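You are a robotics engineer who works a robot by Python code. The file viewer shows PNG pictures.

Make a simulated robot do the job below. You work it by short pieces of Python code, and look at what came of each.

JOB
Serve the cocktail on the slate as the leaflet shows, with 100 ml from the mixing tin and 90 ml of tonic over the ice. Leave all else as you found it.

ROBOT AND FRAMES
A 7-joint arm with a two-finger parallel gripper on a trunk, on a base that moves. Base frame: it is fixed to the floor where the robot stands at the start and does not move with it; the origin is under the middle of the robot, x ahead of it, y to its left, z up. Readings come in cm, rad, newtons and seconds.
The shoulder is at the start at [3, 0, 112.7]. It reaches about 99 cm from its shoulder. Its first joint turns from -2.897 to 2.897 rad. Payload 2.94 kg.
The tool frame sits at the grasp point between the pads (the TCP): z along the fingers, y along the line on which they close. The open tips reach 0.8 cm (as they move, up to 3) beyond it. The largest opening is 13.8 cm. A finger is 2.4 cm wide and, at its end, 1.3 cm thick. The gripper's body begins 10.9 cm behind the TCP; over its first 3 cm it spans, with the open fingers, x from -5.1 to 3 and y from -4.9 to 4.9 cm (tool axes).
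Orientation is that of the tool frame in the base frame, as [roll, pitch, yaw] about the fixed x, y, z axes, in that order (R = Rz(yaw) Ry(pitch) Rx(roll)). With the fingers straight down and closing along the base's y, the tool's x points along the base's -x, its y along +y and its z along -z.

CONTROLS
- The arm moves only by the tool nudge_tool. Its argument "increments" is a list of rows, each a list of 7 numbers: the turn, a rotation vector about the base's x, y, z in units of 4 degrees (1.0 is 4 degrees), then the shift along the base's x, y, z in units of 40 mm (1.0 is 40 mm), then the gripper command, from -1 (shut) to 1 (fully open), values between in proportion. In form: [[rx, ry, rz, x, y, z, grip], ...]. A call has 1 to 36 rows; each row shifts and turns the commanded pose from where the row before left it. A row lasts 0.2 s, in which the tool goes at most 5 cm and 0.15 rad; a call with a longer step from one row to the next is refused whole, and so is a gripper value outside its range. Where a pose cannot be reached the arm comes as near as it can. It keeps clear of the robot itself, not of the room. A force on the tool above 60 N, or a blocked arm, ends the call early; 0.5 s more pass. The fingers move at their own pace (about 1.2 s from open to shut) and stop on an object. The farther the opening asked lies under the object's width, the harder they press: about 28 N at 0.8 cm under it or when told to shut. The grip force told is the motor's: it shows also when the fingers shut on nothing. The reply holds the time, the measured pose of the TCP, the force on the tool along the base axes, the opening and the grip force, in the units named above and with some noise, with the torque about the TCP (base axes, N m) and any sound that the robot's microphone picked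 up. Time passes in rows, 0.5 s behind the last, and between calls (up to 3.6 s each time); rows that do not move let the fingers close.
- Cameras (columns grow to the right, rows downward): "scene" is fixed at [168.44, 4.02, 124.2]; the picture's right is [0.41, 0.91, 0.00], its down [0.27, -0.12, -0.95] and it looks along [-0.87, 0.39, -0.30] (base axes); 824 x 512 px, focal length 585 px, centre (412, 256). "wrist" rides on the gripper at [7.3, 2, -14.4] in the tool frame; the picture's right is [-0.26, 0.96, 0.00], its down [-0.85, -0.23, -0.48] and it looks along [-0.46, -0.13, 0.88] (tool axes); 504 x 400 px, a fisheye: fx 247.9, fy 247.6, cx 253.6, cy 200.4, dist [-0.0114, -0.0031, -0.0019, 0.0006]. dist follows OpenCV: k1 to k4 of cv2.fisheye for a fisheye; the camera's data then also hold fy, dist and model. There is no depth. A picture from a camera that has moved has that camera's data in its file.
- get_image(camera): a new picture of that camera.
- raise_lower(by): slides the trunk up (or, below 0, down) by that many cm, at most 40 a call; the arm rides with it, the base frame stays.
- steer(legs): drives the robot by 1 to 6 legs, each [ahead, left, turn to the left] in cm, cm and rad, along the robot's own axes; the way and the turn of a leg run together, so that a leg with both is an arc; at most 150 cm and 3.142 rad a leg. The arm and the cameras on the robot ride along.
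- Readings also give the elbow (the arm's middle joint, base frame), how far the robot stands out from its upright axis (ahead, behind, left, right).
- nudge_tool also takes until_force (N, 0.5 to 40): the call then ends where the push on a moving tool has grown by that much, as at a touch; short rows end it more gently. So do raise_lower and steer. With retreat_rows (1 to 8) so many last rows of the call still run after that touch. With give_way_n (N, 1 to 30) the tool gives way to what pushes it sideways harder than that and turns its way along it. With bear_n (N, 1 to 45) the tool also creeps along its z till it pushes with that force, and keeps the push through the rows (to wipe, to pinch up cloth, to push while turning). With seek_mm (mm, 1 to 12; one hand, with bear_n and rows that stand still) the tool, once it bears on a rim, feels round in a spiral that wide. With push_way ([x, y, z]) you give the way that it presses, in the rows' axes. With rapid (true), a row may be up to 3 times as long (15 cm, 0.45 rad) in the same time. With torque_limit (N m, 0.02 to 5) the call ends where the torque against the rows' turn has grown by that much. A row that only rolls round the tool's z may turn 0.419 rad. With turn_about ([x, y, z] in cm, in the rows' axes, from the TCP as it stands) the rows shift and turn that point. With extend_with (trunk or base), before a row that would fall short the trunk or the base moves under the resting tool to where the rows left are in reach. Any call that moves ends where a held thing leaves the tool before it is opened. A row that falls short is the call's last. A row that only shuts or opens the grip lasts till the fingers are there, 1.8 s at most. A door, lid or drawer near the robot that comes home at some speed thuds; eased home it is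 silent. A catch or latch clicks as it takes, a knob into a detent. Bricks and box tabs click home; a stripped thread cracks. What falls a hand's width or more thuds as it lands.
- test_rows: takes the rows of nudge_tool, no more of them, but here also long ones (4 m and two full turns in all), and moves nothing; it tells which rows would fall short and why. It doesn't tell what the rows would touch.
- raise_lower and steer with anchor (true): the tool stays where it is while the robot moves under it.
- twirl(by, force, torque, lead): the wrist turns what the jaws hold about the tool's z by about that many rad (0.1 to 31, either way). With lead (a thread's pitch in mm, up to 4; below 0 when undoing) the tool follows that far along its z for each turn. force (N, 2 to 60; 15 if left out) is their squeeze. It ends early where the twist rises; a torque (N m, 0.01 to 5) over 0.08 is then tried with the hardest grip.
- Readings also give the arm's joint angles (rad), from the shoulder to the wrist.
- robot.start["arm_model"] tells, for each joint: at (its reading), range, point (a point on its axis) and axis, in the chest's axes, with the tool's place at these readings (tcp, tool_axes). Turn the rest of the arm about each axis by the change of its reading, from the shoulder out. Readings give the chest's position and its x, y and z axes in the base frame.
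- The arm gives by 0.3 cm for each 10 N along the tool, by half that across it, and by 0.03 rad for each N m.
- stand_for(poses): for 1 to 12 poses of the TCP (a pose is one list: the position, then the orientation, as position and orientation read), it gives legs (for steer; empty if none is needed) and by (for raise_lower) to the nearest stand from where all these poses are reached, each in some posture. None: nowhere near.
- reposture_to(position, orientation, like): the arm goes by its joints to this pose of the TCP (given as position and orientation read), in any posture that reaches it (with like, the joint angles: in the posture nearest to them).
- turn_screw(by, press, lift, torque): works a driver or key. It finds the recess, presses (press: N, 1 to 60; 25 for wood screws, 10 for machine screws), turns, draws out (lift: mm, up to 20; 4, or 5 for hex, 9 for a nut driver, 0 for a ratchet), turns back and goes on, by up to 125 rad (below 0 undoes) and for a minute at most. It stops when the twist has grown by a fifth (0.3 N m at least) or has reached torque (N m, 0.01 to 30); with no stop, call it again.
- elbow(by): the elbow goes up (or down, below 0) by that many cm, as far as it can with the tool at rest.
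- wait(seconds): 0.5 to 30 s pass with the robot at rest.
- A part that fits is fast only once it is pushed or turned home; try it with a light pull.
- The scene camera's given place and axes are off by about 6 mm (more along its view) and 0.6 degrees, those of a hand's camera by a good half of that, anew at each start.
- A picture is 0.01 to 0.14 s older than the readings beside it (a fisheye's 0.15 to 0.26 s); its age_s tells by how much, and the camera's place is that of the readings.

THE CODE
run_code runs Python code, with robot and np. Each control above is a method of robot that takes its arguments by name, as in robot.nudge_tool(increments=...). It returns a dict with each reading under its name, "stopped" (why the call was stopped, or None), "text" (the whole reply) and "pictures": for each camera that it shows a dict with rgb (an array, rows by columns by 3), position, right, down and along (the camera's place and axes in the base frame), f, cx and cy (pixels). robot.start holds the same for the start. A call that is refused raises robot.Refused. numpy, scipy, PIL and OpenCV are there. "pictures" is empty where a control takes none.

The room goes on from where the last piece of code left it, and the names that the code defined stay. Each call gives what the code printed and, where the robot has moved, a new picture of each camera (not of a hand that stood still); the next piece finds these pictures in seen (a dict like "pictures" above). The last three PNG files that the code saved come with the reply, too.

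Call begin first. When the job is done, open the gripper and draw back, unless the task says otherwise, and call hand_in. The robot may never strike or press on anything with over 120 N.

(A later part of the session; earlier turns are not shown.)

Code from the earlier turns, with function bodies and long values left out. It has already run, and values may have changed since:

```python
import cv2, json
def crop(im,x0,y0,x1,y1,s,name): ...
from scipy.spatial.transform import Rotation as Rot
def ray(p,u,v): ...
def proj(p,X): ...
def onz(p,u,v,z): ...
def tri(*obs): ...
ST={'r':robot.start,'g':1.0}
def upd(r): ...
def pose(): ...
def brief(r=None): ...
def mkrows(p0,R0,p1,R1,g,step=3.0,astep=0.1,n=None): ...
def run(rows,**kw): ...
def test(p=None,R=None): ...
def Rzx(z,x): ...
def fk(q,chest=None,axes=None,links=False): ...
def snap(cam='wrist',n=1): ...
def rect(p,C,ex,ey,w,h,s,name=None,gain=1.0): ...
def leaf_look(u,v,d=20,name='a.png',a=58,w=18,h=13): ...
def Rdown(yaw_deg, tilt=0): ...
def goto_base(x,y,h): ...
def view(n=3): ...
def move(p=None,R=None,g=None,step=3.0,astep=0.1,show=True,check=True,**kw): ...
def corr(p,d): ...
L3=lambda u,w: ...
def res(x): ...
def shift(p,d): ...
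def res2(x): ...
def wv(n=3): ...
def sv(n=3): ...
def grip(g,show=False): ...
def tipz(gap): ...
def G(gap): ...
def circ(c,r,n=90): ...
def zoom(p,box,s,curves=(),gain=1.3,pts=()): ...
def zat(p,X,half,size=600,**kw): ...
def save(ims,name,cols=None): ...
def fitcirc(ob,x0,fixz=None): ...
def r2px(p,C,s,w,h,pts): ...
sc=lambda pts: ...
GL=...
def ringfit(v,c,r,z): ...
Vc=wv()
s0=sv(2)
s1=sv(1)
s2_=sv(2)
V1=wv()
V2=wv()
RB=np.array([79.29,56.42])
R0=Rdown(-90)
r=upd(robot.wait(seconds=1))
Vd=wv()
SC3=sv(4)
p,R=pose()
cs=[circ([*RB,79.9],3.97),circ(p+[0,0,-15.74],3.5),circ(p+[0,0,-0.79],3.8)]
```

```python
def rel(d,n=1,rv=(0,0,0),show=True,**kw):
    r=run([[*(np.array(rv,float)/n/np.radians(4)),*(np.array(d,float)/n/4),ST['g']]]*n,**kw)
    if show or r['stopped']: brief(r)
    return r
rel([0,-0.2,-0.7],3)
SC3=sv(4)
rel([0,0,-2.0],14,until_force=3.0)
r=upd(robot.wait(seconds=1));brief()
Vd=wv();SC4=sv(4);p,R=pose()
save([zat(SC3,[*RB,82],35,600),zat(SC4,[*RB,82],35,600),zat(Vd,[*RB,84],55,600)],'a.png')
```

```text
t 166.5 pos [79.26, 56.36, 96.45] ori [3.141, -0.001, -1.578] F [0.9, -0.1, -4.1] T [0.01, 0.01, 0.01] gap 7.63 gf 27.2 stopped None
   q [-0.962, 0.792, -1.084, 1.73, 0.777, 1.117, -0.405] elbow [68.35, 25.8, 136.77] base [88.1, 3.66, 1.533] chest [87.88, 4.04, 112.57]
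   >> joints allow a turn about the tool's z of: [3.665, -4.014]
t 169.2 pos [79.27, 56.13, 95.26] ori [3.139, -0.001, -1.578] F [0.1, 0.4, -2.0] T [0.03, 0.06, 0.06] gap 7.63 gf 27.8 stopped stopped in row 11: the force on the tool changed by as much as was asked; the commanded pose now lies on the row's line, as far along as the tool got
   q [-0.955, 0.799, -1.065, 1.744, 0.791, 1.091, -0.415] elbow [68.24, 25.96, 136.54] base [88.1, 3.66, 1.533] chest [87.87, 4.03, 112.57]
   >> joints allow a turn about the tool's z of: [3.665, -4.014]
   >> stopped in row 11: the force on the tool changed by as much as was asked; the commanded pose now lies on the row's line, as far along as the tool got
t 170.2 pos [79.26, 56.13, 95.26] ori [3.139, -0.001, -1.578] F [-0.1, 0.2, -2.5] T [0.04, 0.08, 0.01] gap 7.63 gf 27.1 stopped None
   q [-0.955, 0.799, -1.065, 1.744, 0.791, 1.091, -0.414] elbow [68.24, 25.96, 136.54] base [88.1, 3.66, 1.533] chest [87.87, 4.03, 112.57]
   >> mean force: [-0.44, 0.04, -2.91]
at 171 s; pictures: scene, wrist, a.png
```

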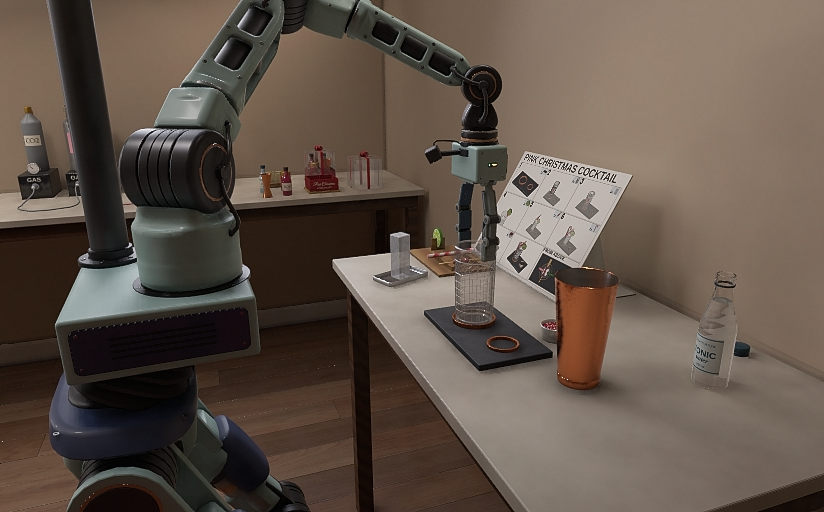

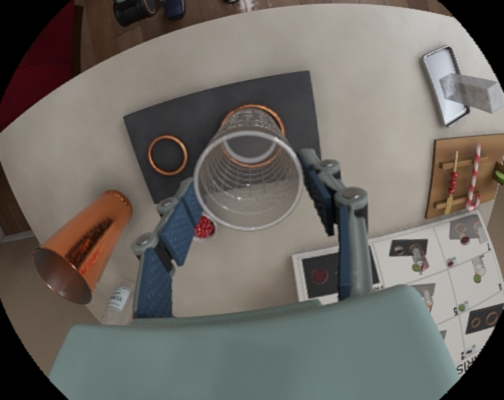

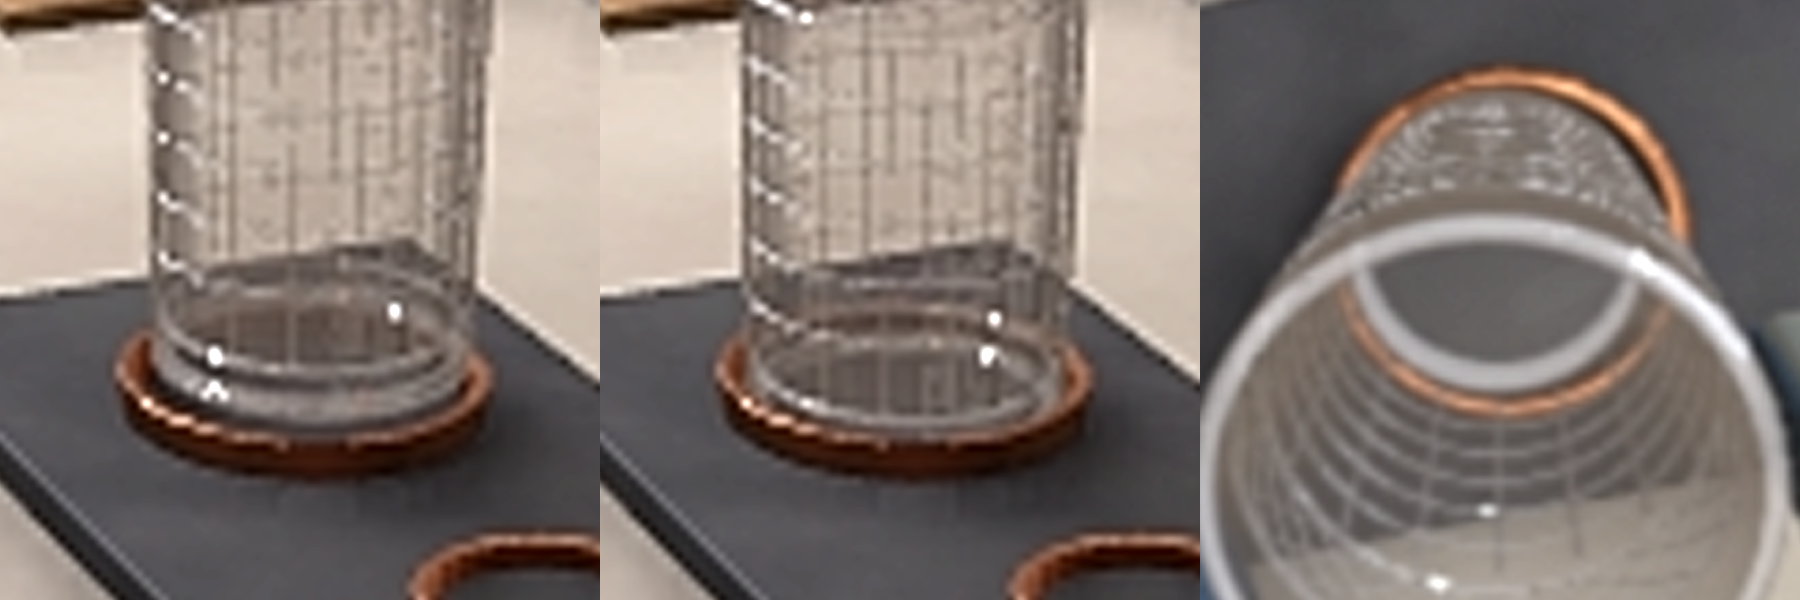

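```python
rel([-0.15,0.05,0],1,show=False)
rel([0,0,-0.15],2,show=False);r=upd(robot.wait(seconds=1));brief()
if r['mean force'][2]<-1: rel([0,0,-0.1],2,show=False);r=upd(robot.wait(seconds=1));brief()
grip(G(8.3));grip(G(10))
move([RB[0]-1.5,RB[1]+5,104],R0,step=1.5,show=False) if False else rel([0,0,8],5,show=False)
move([RB[0]+2,RB[1]+7,103],R0,g=1,show=False)
Ve=wv();SC5=sv(5)
cs=[circ([*RB,94.3],3.8),circ([*RB,79.9],3.97)]
save([zat(Ve,[*RB,90],70,800,curves=cs),zat(SC5,[*RB,86],55,800,curves=cs)],'a.png')
```

```text
t 172.8 pos [79.12, 56.31, 95.29] ori [3.141, -0.001, -1.578] F [0.1, 1.0, 0.1] T [0.04, 0.01, 0.0] gap 7.63 gf 27.5 stopped None
   q [-0.956, 0.801, -1.065, 1.74, 0.789, 1.091, -0.408] elbow [68.71, 25.96, 136.48] base [88.1, 3.66, 1.533] chest [87.88, 4.01, 112.57]
   >> mean force: [1.08, -0.36, -0.59]
at 177 s; pictures: scene, wrist, a.png
```

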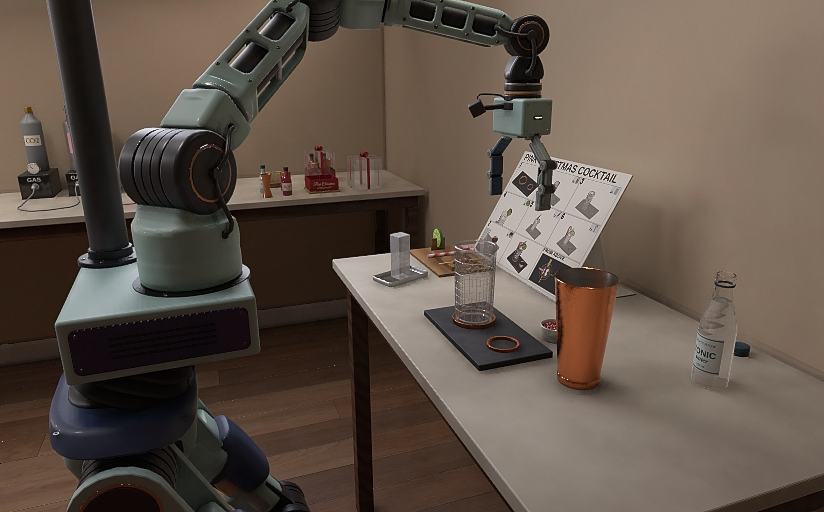

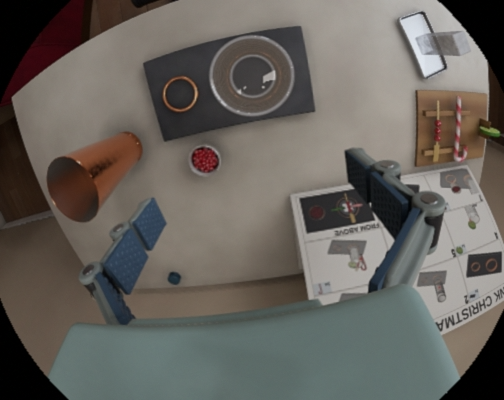

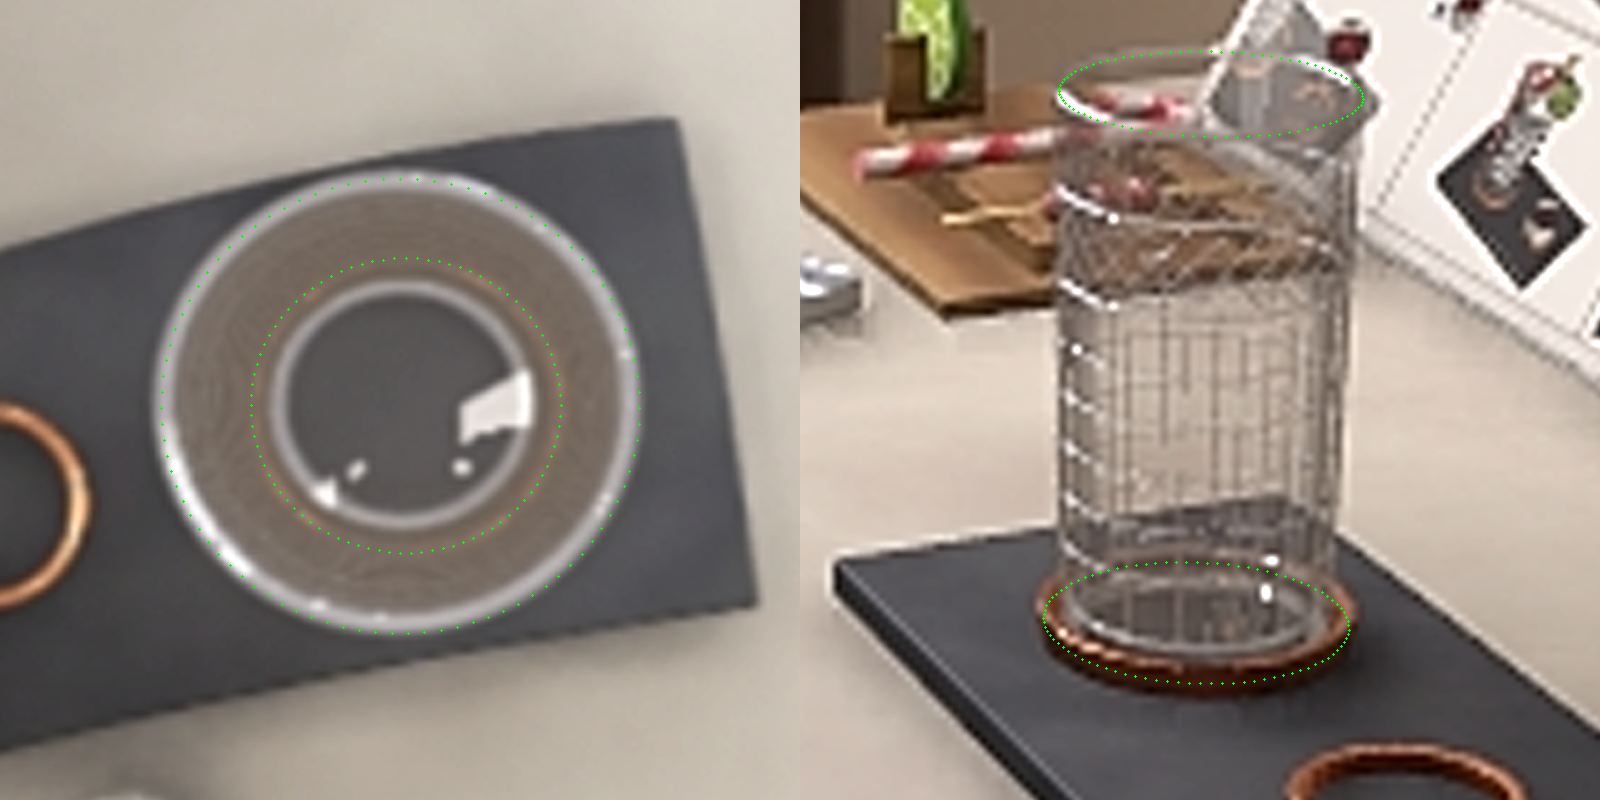

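```python
GC=np.array([79.38,56.35]);ZR=94.42
move([58,53,101],Rdown(-75),show=False);Vi1=wv()
move([49.5,56,98],Rdown(-75),show=True);Vi2=wv()
SC6=sv(5)
save([zat(Vi1,[48.5,54,85],70,700),zat(Vi2,[48.5,54,87],70,700),zat(SC6,[48.5,54,84],35,700)],'a.png')
print(proj(Vi1,[48.5,54,85]),proj(Vi2,[48.5,54,87]),proj(SC6,[48.5,54,84]))
```

```text
t 181.0 pos [49.55, 56.14, 98.11] ori [3.137, -0.004, -1.311] F [0.9, 0.2, 0.0] T [0.0, 0.02, -0.01] gap 13.82 gf 0.0 stopped None
   q [-1.15, 0.998, -0.935, 1.127, 0.77, 1.354, 0.007] elbow [61.01, 23.42, 130.31] base [88.11, 3.66, 1.533] chest [87.79, 4.09, 112.63]
   >> joints allow a turn about the tool's z of: [3.142, -3.316]
[[324.951 142.9  ]] [[261.333 124.401]] [[398.426 255.693]]
at 181 s; pictures: scene, wrist
```

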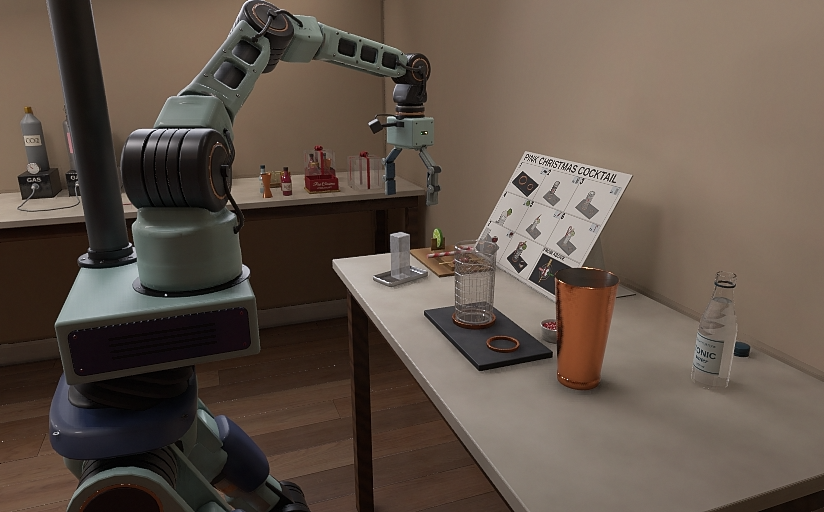

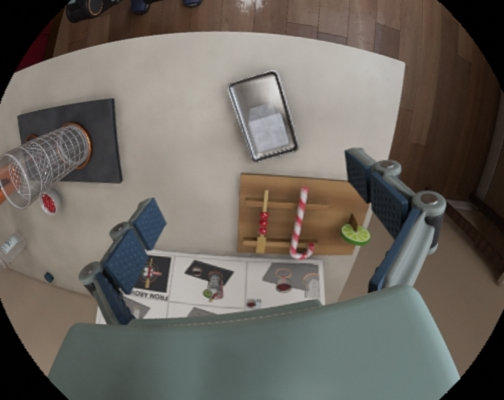

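View /workdir/runs/start0/a.png

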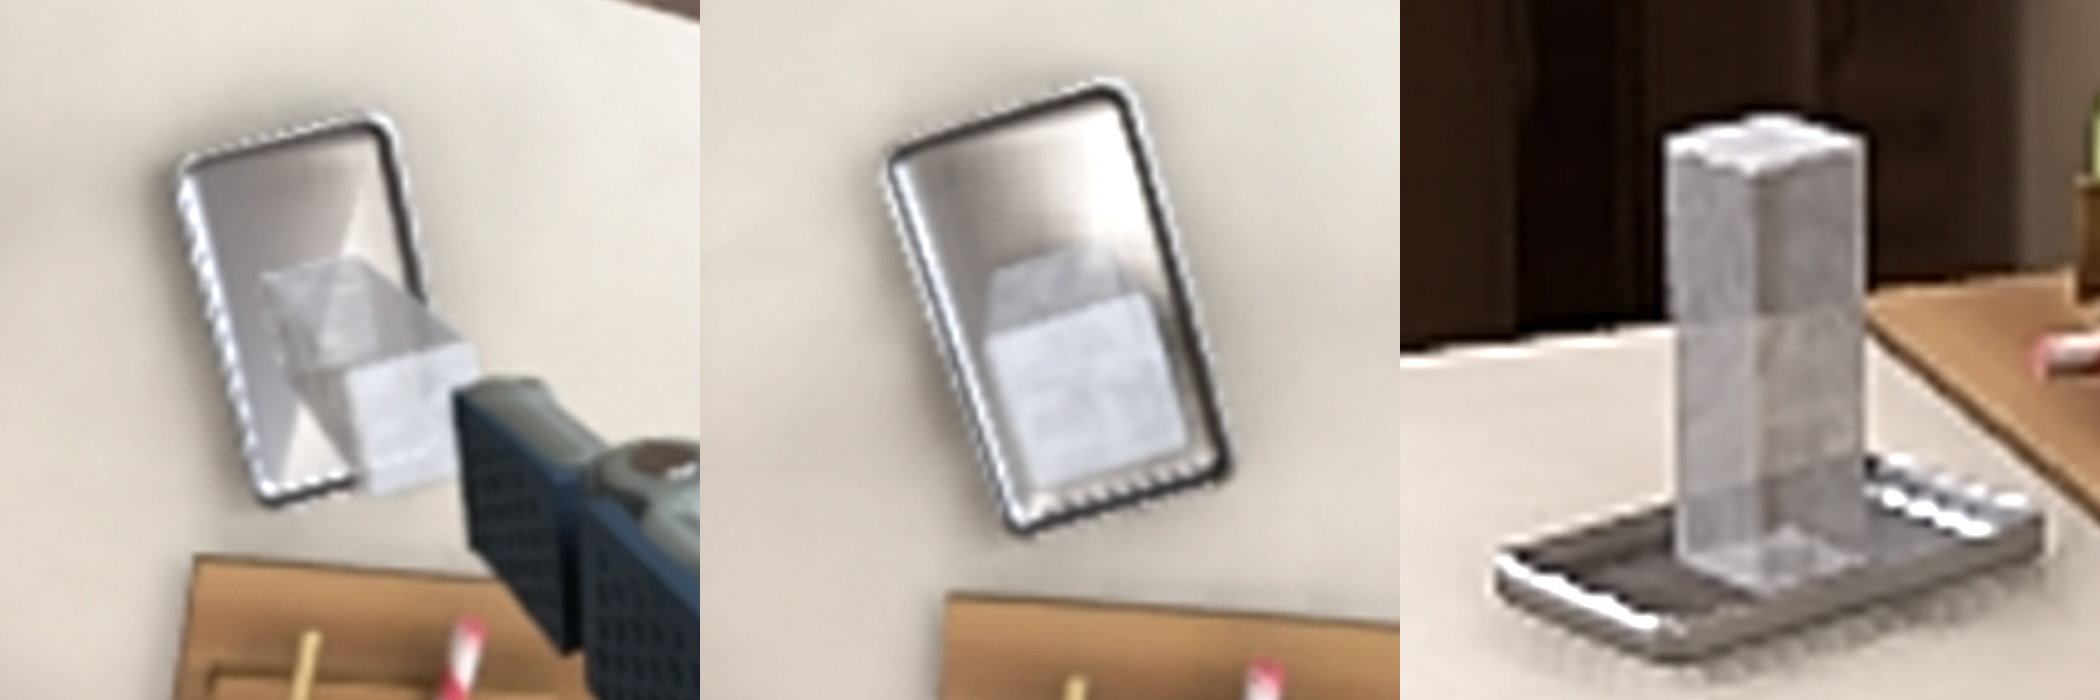

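```python
def zp(p,X,half,size,u,v):
    a,b=proj(p,X)[0];s=size/(2*half);return (p,int(a)-half+u/s,int(b)-half+v/s)
A=lambda u,v:zp(Vi1,[48.5,54,85],70,700,u,v);B=lambda u,v:zp(Vi2,[48.5,54,87],70,700,u,v);C=lambda u,v:zp(SC6,[48.5,54,84],35,700,u,v)
c1=tri(A(347,372),B(285,337),C(355,172));c2=tri(A(472,341),B(447,291),C(267,140));c3=tri(A(372,495),B(332,495),C(467,141));c4=tri(B(487,445),C(370,116))
for c in (c1,c2,c3,c4): print(c)
P=np.array([c[0] for c in (c1,c2,c3,c4)]);print(P.mean(0),P[0]-P[1],P[2]-P[3],P[2]-P[0],P[3]-P[1])
print(tri(A(260,280),B(295,272),C(358,592)),tri(A(358,254),B(415,240),C(278,557)))
save([rect(Vi2,P.mean(0),[1,0,0],[0,1,0],10,10,70),rect(Vi1,P.mean(0),[1,0,0],[0,1,0],10,10,70)],'a.png')
```

```text
(array([49.839, 53.397, 88.854]), [0.06, 0.07, 0.11])
(array([46.803, 52.46 , 88.959]), [0.04, 0.09, 0.12])
(array([48.925, 56.545, 88.961]), [0.17, 0.01, 0.16])
(array([45.884, 55.52 , 88.971]), [0.05, 0.05])
[47.863 54.48  88.936] [ 3.036  0.937 -0.106] [ 3.041  1.025 -0.009] [-0.914  3.148  0.108] [-0.919  3.059  0.011]
(array([49.825, 53.432, 78.701]), [0.05, 0.08, 0.03]) (array([46.681, 52.557, 78.662]), [0.12, 0.17, 0.17])
at 181 s; pictures: a.png
```

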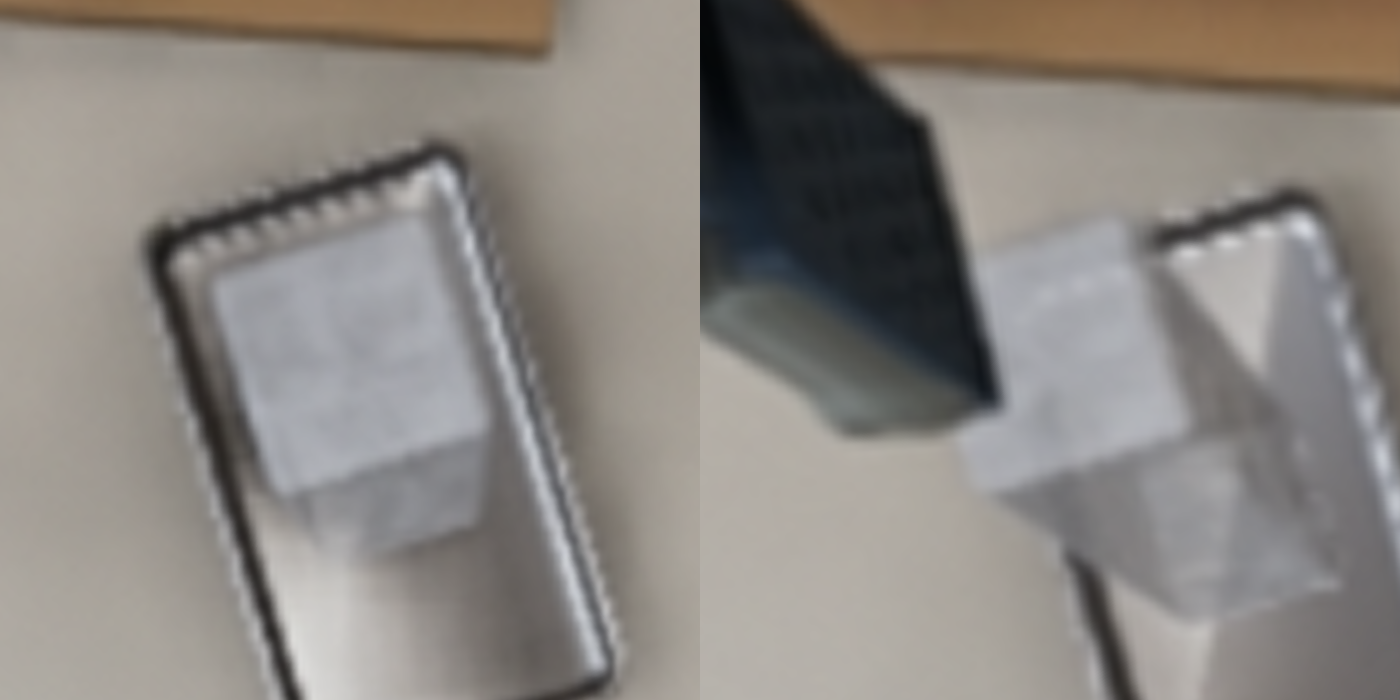

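```python
IC=np.array([47.86,54.48]);Ri=Rdown(-90+17)
move([*IC,95],Ri,g=G(5.2),show=False)
move([*IC,90.75],Ri,step=1.0)
Vj=wv();SC7=sv(3)
def box(c,yaw,w,z):
    R=Rot.from_rotvec([0,0,np.radians(yaw)]);k=np.array([[1,1],[1,-1],[-1,-1],[-1,1],[1,1]])*w/2
    P=np.vstack([np.linspace(k[i],k[i+1],12) for i in range(4)]);return R.apply(np.c_[P,np.zeros(len(P))])+[c[0],c[1],z]
def pads(v,gap=None):
    gap=v['gap'] if gap is None else gap;t=tipz(gap);o=[]
    for s in (1,-1):
        k=np.array([[1.2,s*gap/2,t-3.8],[1.2,s*gap/2,t],[-1.2,s*gap/2,t],[-1.2,s*gap/2,t-3.8]])
        o.append(v['tR'].apply(np.vstack([np.linspace(k[i],k[i+1],12) for i in range(3)]))+v['tp'])
    return o
save([zat(Vj,[*IC,88],70,800,curves=[box(IC,17,3.2,88.94)]+pads(Vj)),zat(SC7,[*IC,88],35,800,curves=pads(Vj))],'a.png')
```

```text
t 183.8 pos [47.83, 54.4, 90.54] ori [3.141, -0.001, -1.275] F [-0.1, 0.0, -0.5] T [0.03, -0.01, -0.04] gap 5.19 gf 0.0 stopped None
   q [-1.199, 1.075, -0.89, 1.213, 0.819, 1.211, -0.028] elbow [58.9, 22.63, 128.17] base [88.1, 3.66, 1.533] chest [87.99, 3.97, 112.69]
   >> joints allow a turn about the tool's z of: [3.142, -3.84]
at 184 s; pictures: scene, wrist, a.png
```

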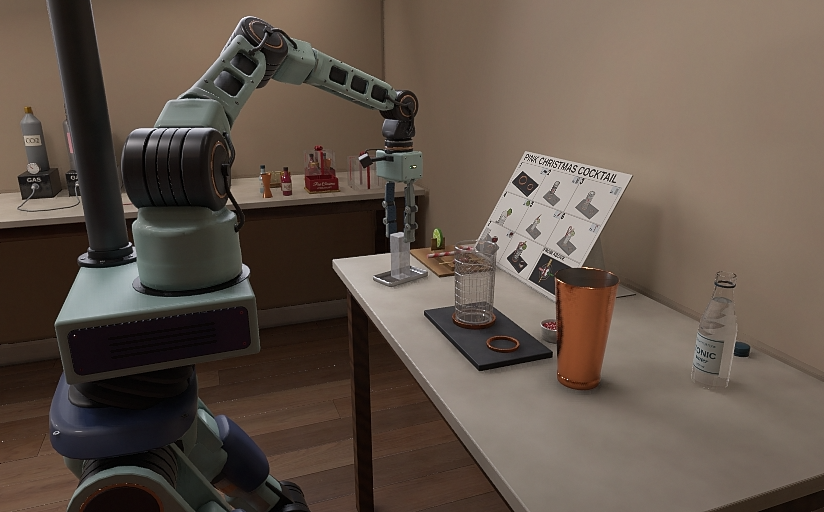

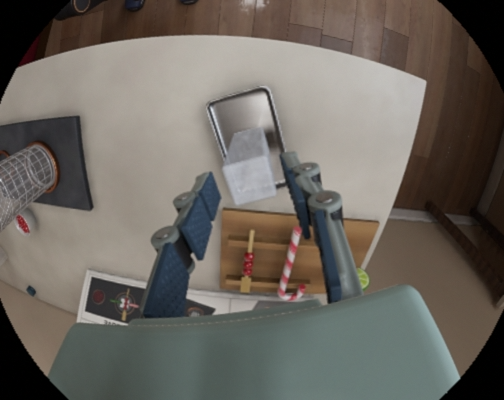

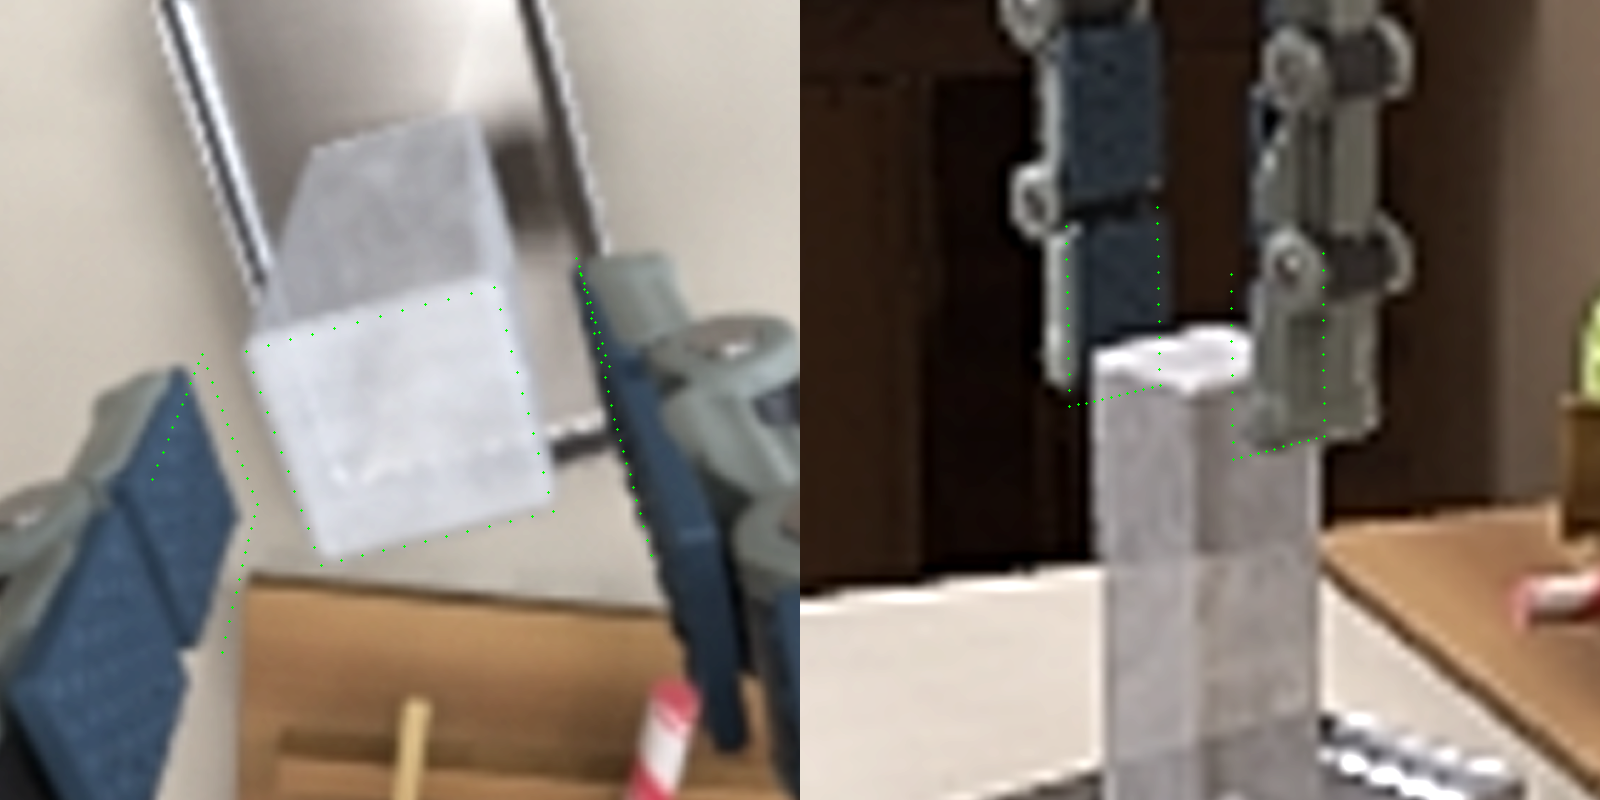

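```python
def still(n=3): return run([[0,0,0,0,0,0,ST['g']]]*n)
def fm(t=2):
    r=upd(robot.wait(seconds=t));print('mean F',r['mean force'],'gap',r['finger_gap'],'gf',r['gripper_force'],'pos',r['position']);return np.array(r['mean force'])
grip(G(3.9));r=grip(G(2.3));print(r['finger_gap'],r['gripper_force']);fm(1)
r=still(1);print(r['finger_gap'],r['gripper_force']);r=still(5);print(r['finger_gap'],r['gripper_force'])
Vj=wv(2)
rel([0,0,0.6],3);fm(4)
Vk=wv(2);SC8=sv(3)
save([zoom(Vj,(190,110,310,230),5),zoom(Vk,(190,110,310,230),5),zat(SC8,[*IC,85],40,600)],'a.png')
```

```text
3.38 28.2
mean F [0.3, -0.04, -0.25] gap 3.38 gf 27.5 pos [47.8, 54.39, 90.58]
3.38 27.6
3.38 27.5
t 189.2 pos [47.78, 54.37, 91.27] ori [3.141, 0.001, -1.275] F [-0.5, 0.2, -1.1] T [0.03, -0.01, -0.01] gap 3.38 gf 28.2 stopped None
   q [-1.199, 1.068, -0.892, 1.206, 0.812, 1.222, -0.023] elbow [58.99, 22.37, 128.19] base [88.1, 3.66, 1.533] chest [87.98, 3.97, 112.69]
   >> joints allow a turn about the tool's z of: [3.142, -3.84]
mean F [0.03, -0.03, -1.18] gap 3.38 gf 27.8 pos [47.79, 54.36, 91.25]
at 194 s; pictures: scene, wrist, a.png
```

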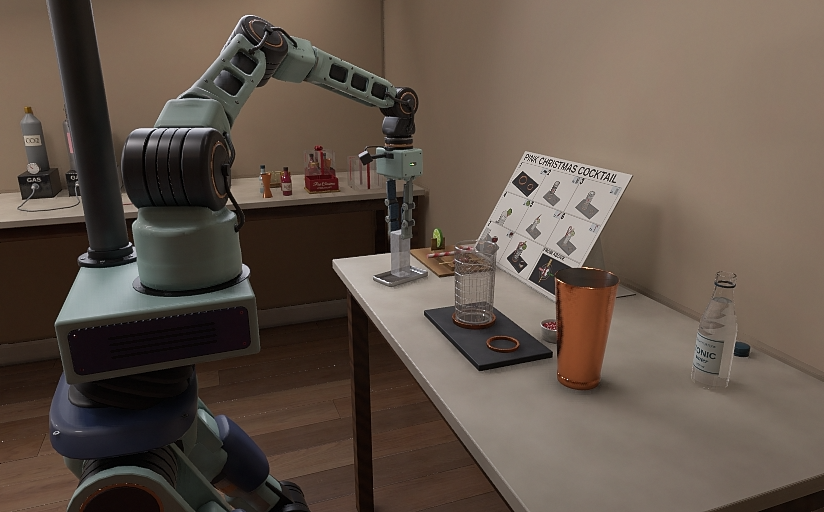

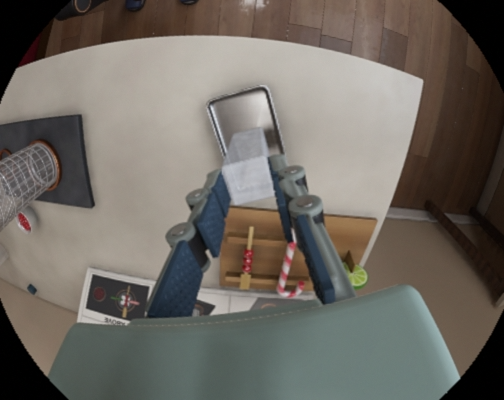

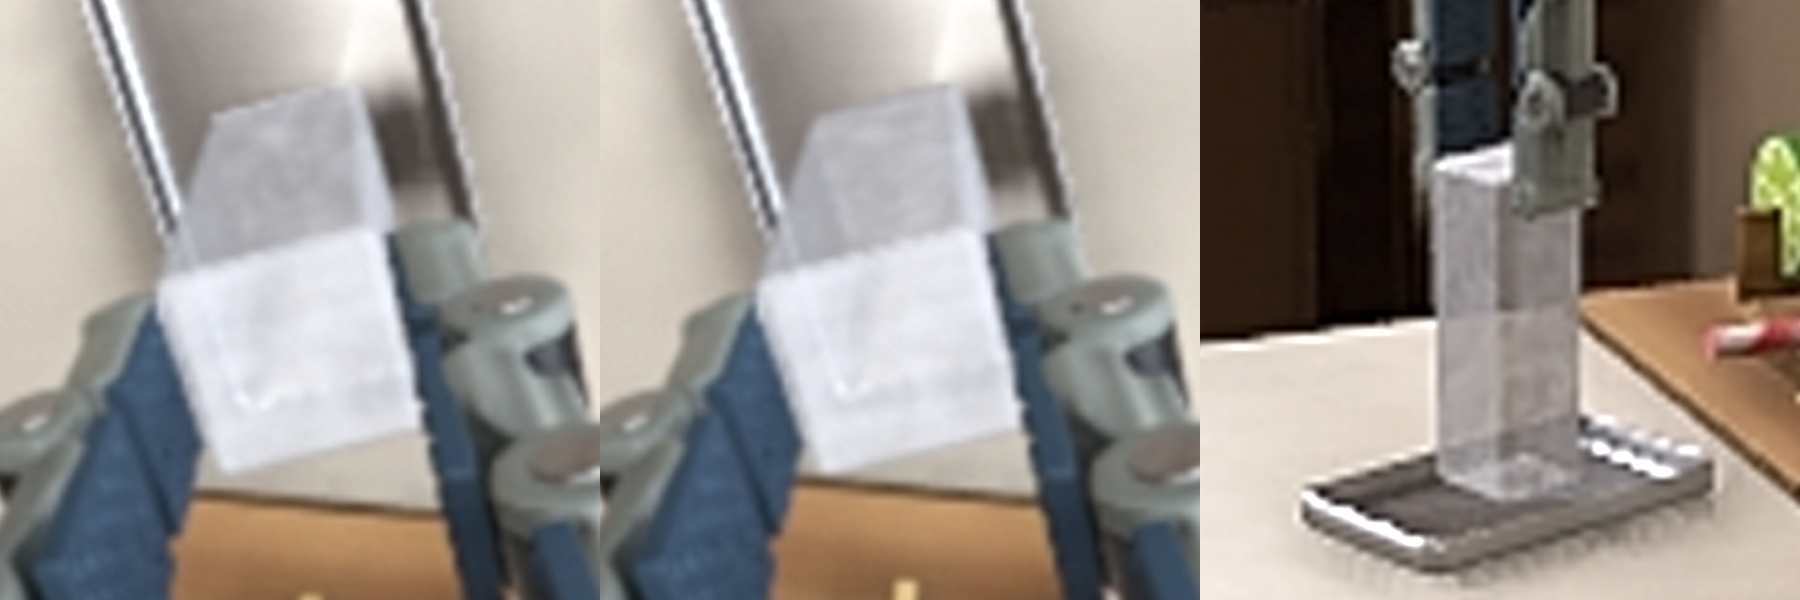

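```python
SY=-4.15;R0=Rdown(-90+SY)
p,R=pose()
move(p+[0,0,4],R,step=0.8,show=False)
move([68,55.5,96],R0,step=1.2,show=False);fm(1)
move([69,55.8,108.5],R0,step=1.2,show=False)
move([*GC,108],R0,step=1.0)
Vk=wv();SC8=sv(3);p,R=pose()
cs=[circ([*GC,ZR],3.83),box(p,SY,3.4,p[2]-11.95)]
save([zoom(Vk,(190,70,310,220),5,cs),zat(SC8,[*GC,98],50,750,curves=cs)],'a.png')
```

```text
mean F [-0.1, 0.14, -0.93] gap 3.38 gf 27.7 pos [68.05, 55.56, 96.11]
t 205.2 pos [79.45, 56.28, 107.97] ori [-3.136, 0.001, -1.644] F [0.1, 0.7, -1.5] T [-0.04, -0.03, -0.01] gap 3.38 gf 27.9 stopped None
   q [-1.018, 0.66, -1.21, 1.578, 0.625, 1.344, -0.234] elbow [70.86, 22.58, 140.69] base [88.1, 3.66, 1.533] chest [87.81, 4.11, 112.62]
   >> joints allow a turn about the tool's z of: [3.491, -3.142]
at 206 s; pictures: scene, wrist, a.png
```

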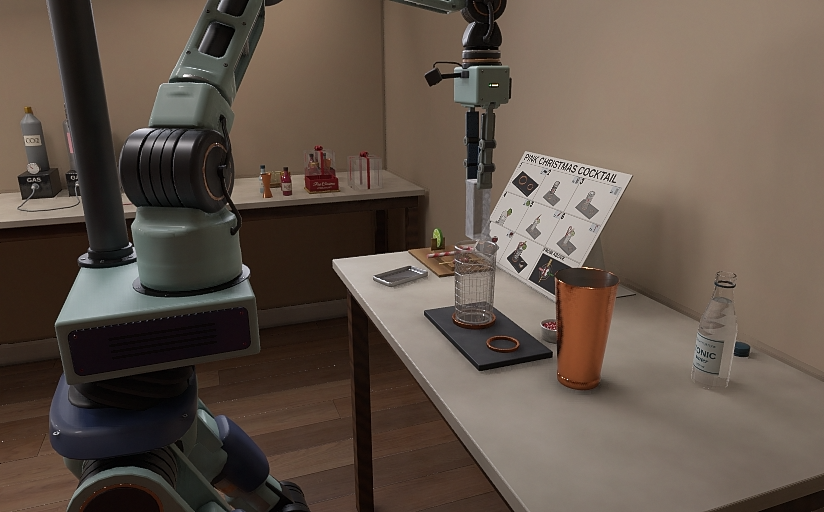

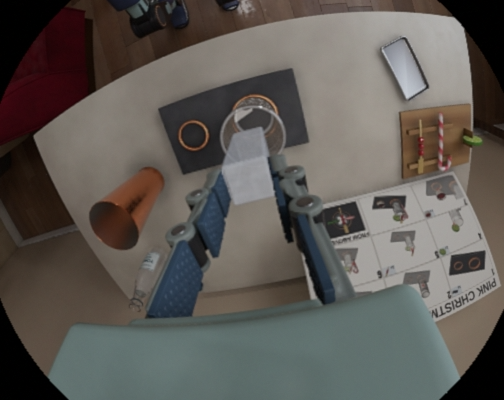

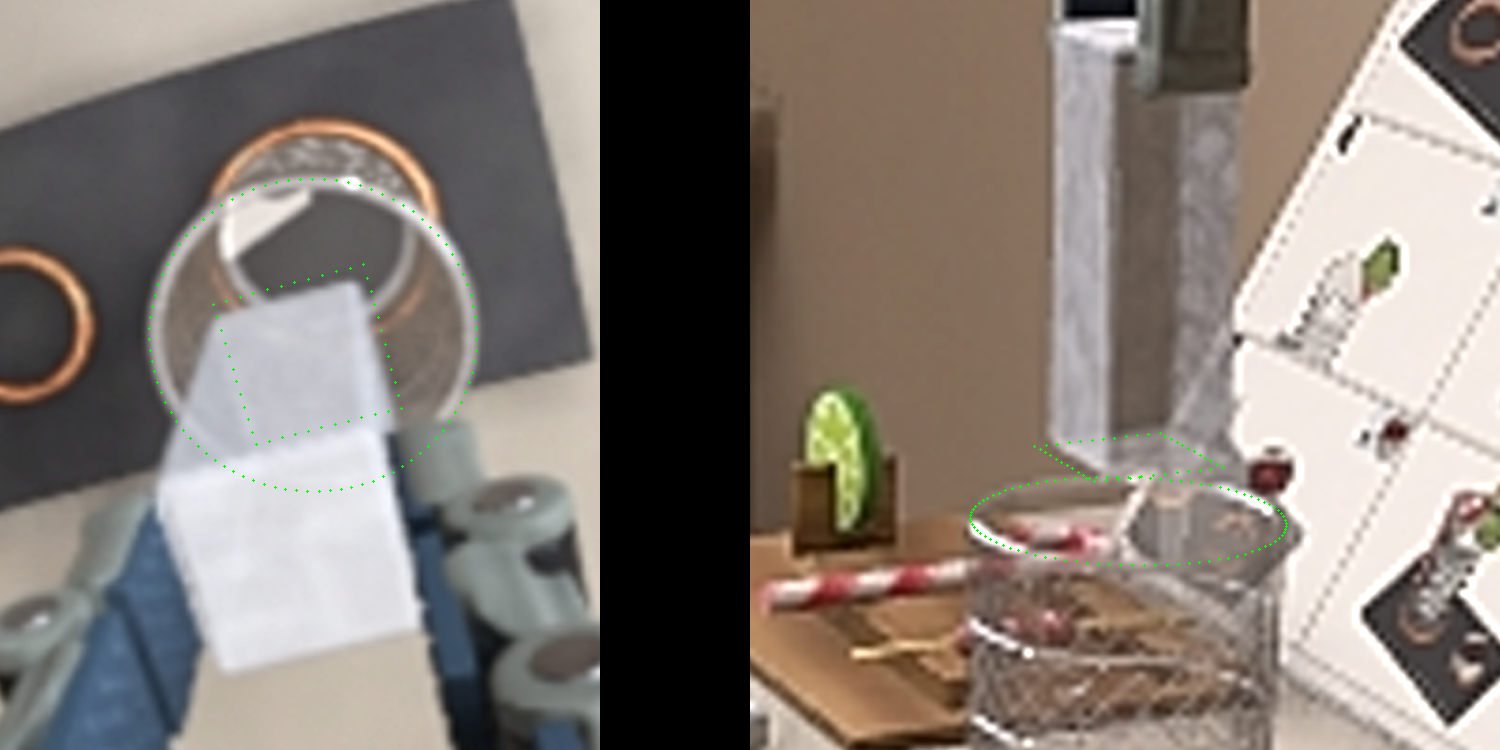

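```python
rel([0,-0.05,-10.2],17,until_force=3)
Vk=wv();SC8=sv(3);p,R=pose()
def tipbox(v,gap=None,th=1.35,dz=0):
    gap=v['gap'] if gap is None else gap;t=tipz(gap)-dz;o=[]
    for s in (1,-1):
        k=np.array([[1.2,s*gap/2,t],[1.2,s*(gap/2+th),t],[-1.2,s*(gap/2+th),t],[-1.2,s*gap/2,t],[1.2,s*gap/2,t]])
        o.append(v['tR'].apply(np.vstack([np.linspace(k[i],k[i+1],8) for i in range(4)]))+v['tp'])
    return o
cs=[circ([*GC,ZR],3.83)]+tipbox(Vk)
o=rect(Vk,[*GC,ZR],[1,0,0],[0,1,0],11,11,70,gain=1.3);cv2.circle(o,(385,385),int(3.83*70),(0,255,0),1)
save([o,zat(SC8,[*GC,94],35,770)],'a.png')
```

```text
t 210.2 pos [79.42, 56.36, 97.7] ori [-3.136, 0.001, -1.644] F [0.0, -0.5, -0.3] T [-0.02, 0.0, -0.04] gap 3.38 gf 28.2 stopped None
   q [-0.974, 0.773, -1.103, 1.719, 0.75, 1.138, -0.321] elbow [68.76, 24.97, 137.26] base [88.1, 3.66, 1.533] chest [87.8, 4.11, 112.57]
   >> joints allow a turn about the tool's z of: [3.665, -4.014]
at 211 s; pictures: scene, wrist, a.png
```

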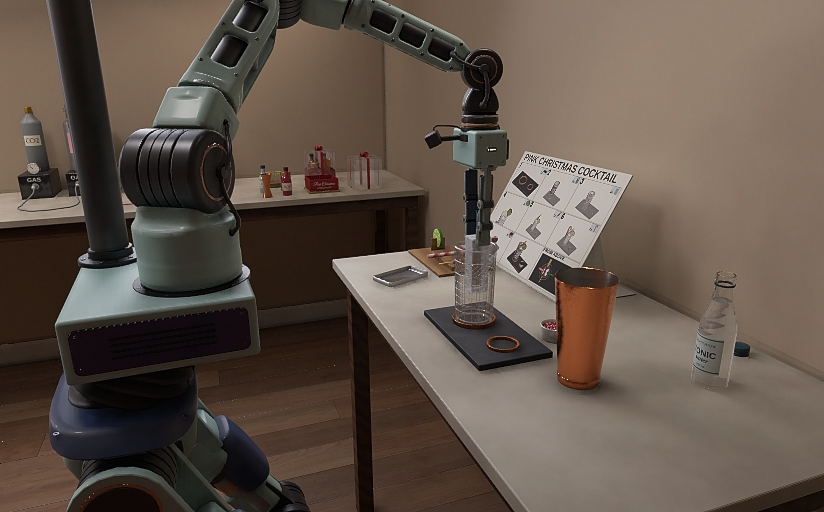

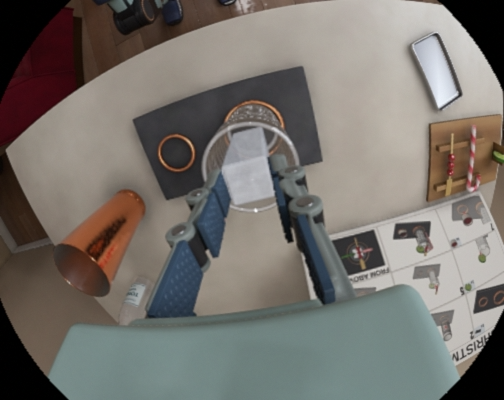

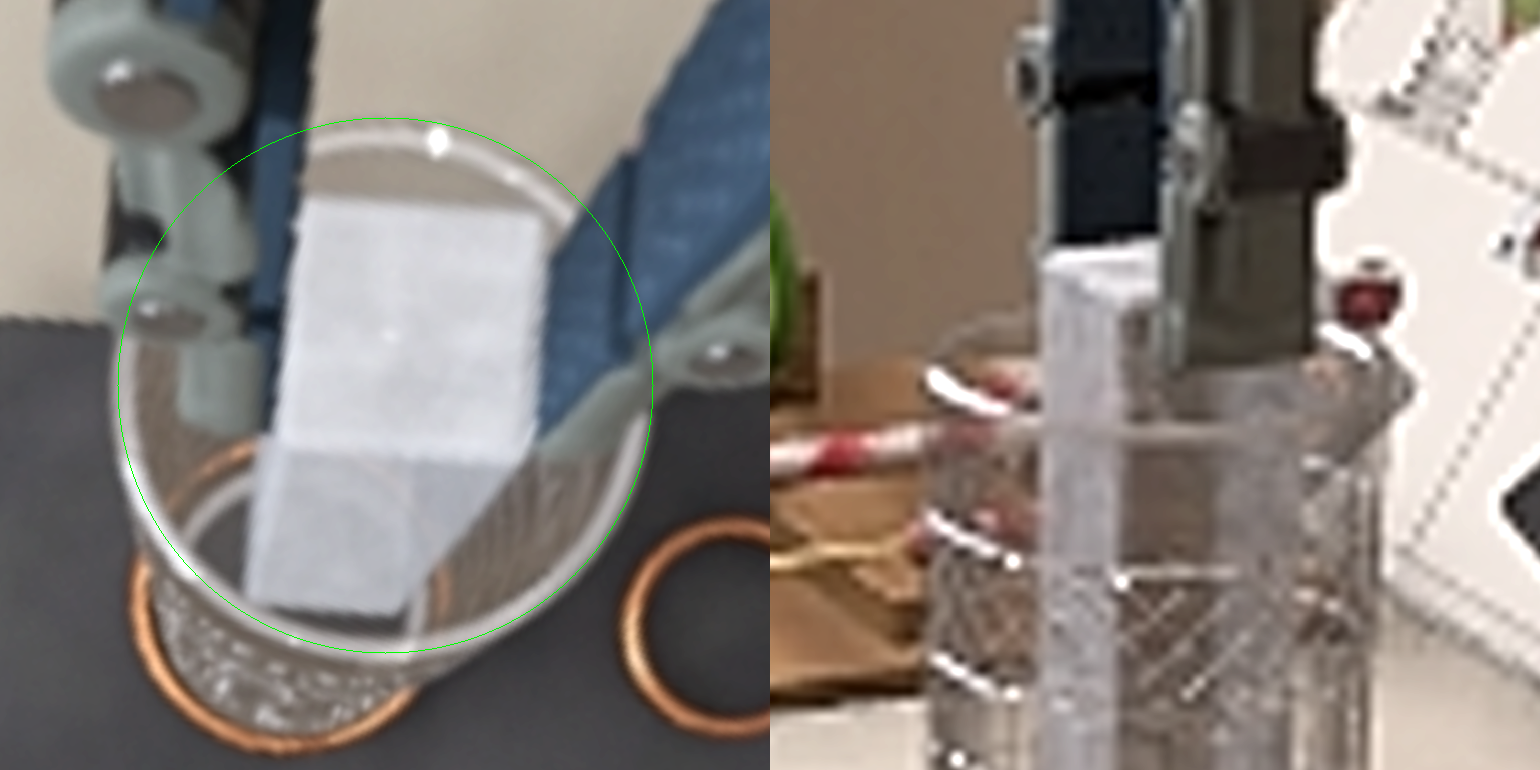

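```python
rel([-0.1,-0.27,0],2,show=False)
rel([0,0,-2.7],18,until_force=2.5);fm(2)
Vk=wv();SC8=sv(3);p,R=pose()
o=rect(Vk,[*GC,ZR],[1,0,0],[0,1,0],11,11,70,gain=1.3);cv2.circle(o,(385,385),int(3.83*70),(0,255,0),1)
save([o,zat(SC8,[*GC,87],55,770)],'a.png')
```

```text
t 215.4 pos [79.3, 56.05, 95.12] ori [-3.136, 0.001, -1.644] F [-1.1, -0.1, -1.4] T [-0.01, -0.02, -0.04] gap 3.38 gf 28.2 stopped None
   q [-0.958, 0.798, -1.061, 1.751, 0.78, 1.08, -0.34] elbow [68.37, 25.87, 136.66] base [88.1, 3.66, 1.533] chest [87.8, 4.11, 112.57]
   >> joints allow a turn about the tool's z of: [3.665, -4.014]
mean F [0.06, 0.02, -1.22] gap 3.38 gf 28.0 pos [79.29, 56.02, 95.12]
at 218 s; pictures: scene, wrist, a.png
```

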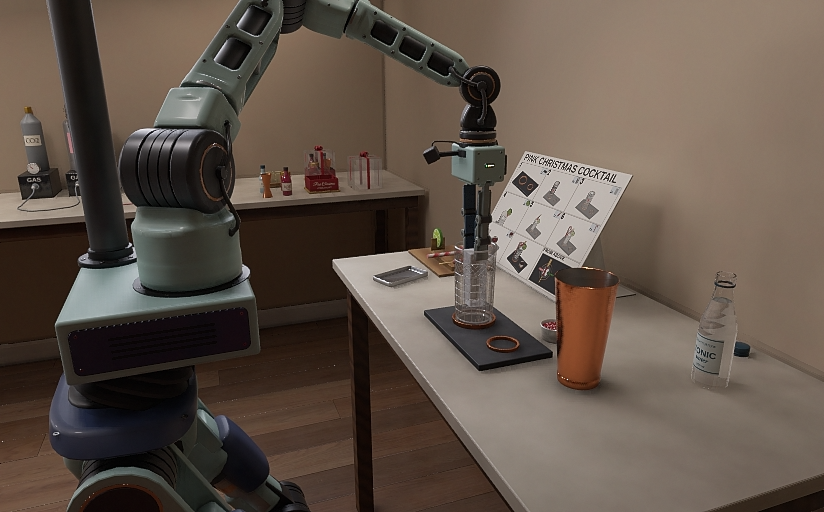

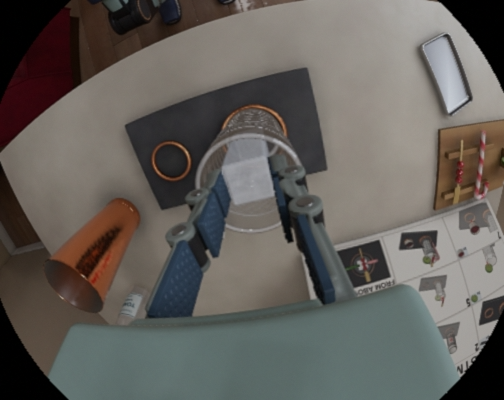

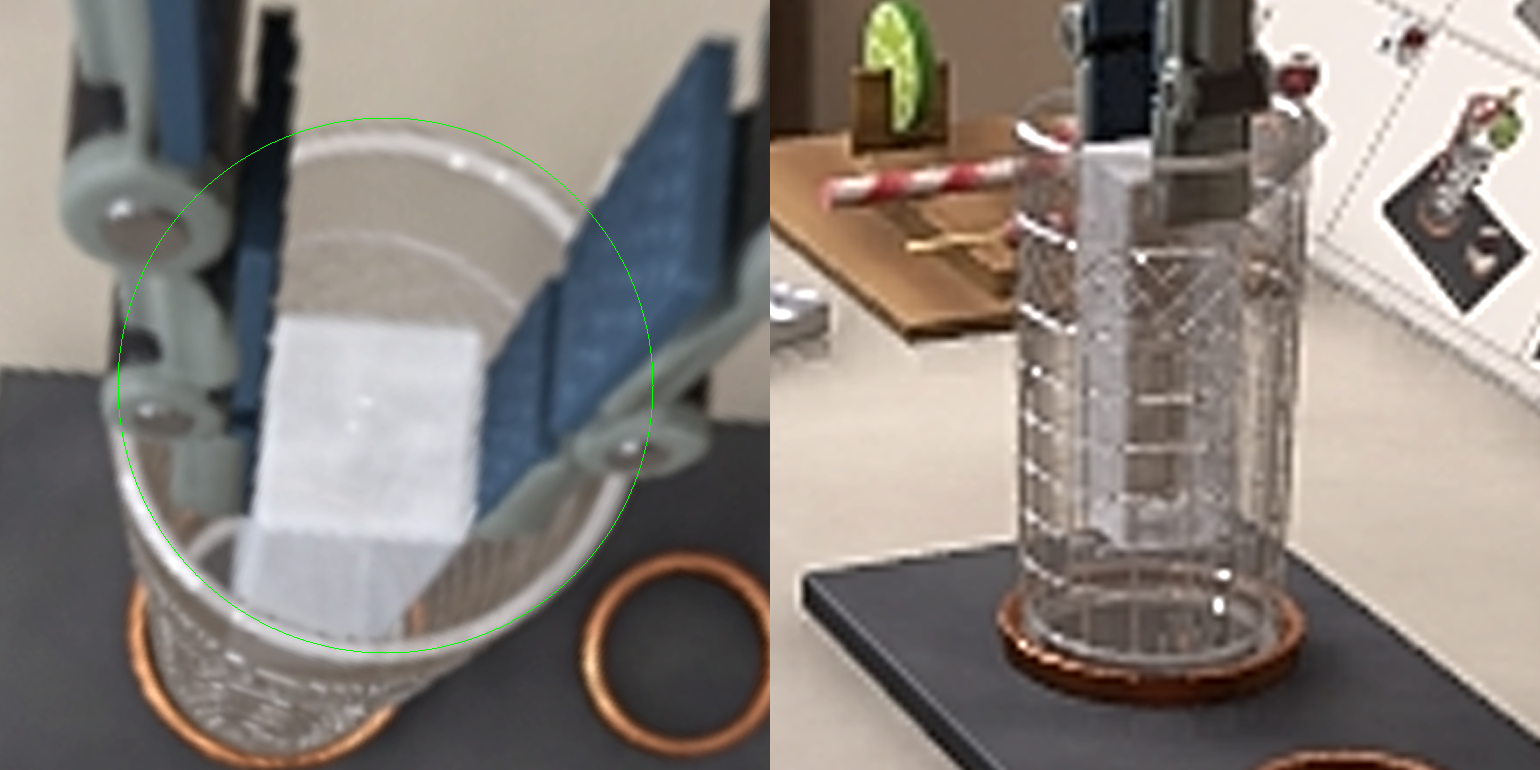

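```python
rel([0,0,-0.5],5,until_force=2.0)
r=grip(G(3.72),True);fm(1)
rel([0,0,4.5],12,until_force=4)
rel([0,0,4],4,show=False)
move([RB[0]+2,RB[1]+7,103],Rdown(-90),g=1,show=False)
Ve2=wv();SCE=sv(8)
save([zat(Ve2,[*RB,90],60,800),zat(SCE,[*RB,86],55,800)],'a.png')
```

```text
t 219.4 pos [79.31, 56.07, 94.63] ori [-3.135, 0.002, -1.644] F [-0.5, -0.4, -0.7] T [0.01, -0.05, 0.0] gap 3.38 gf 27.5 stopped None
   q [-0.955, 0.803, -1.054, 1.754, 0.785, 1.07, -0.344] elbow [68.44, 26.02, 136.33] base [88.1, 3.66, 1.533] chest [87.79, 4.1, 112.58]
   >> joints allow a turn about the tool's z of: [3.665, -4.014]
t 220.0 pos [79.29, 56.08, 94.64] ori [-3.135, 0.002, -1.644] F [-0.7, 0.3, -0.2] T [0.02, -0.03, 0.01] gap 3.67 gf 0.1 stopped None
   q [-0.956, 0.803, -1.054, 1.754, 0.785, 1.07, -0.342] elbow [68.39, 25.92, 136.59] base [88.1, 3.66, 1.533] chest [87.8, 4.1, 112.58]
   >> mean force: [-0.74, 0.23, 0.12]
   >> joints allow a turn about the tool's z of: [3.665, -4.014]
mean F [-0.77, -0.02, 0.39] gap 3.67 gf 0.1 pos [79.29, 56.08, 94.64]
t 223.8 pos [79.48, 56.24, 99.16] ori [-3.135, 0.004, -1.644] F [-0.1, -0.3, 0.4] T [0.02, -0.02, 0.02] gap 3.7 gf 0.1 stopped None
   q [-0.988, 0.747, -1.119, 1.712, 0.723, 1.157, -0.304] elbow [68.94, 24.39, 138.11] base [88.1, 3.66, 1.533] chest [87.86, 4.05, 112.62]
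   >> joints allow a turn about the tool's z of: [3.665, -3.142]
at 227 s; pictures: scene, wrist, a.png
```

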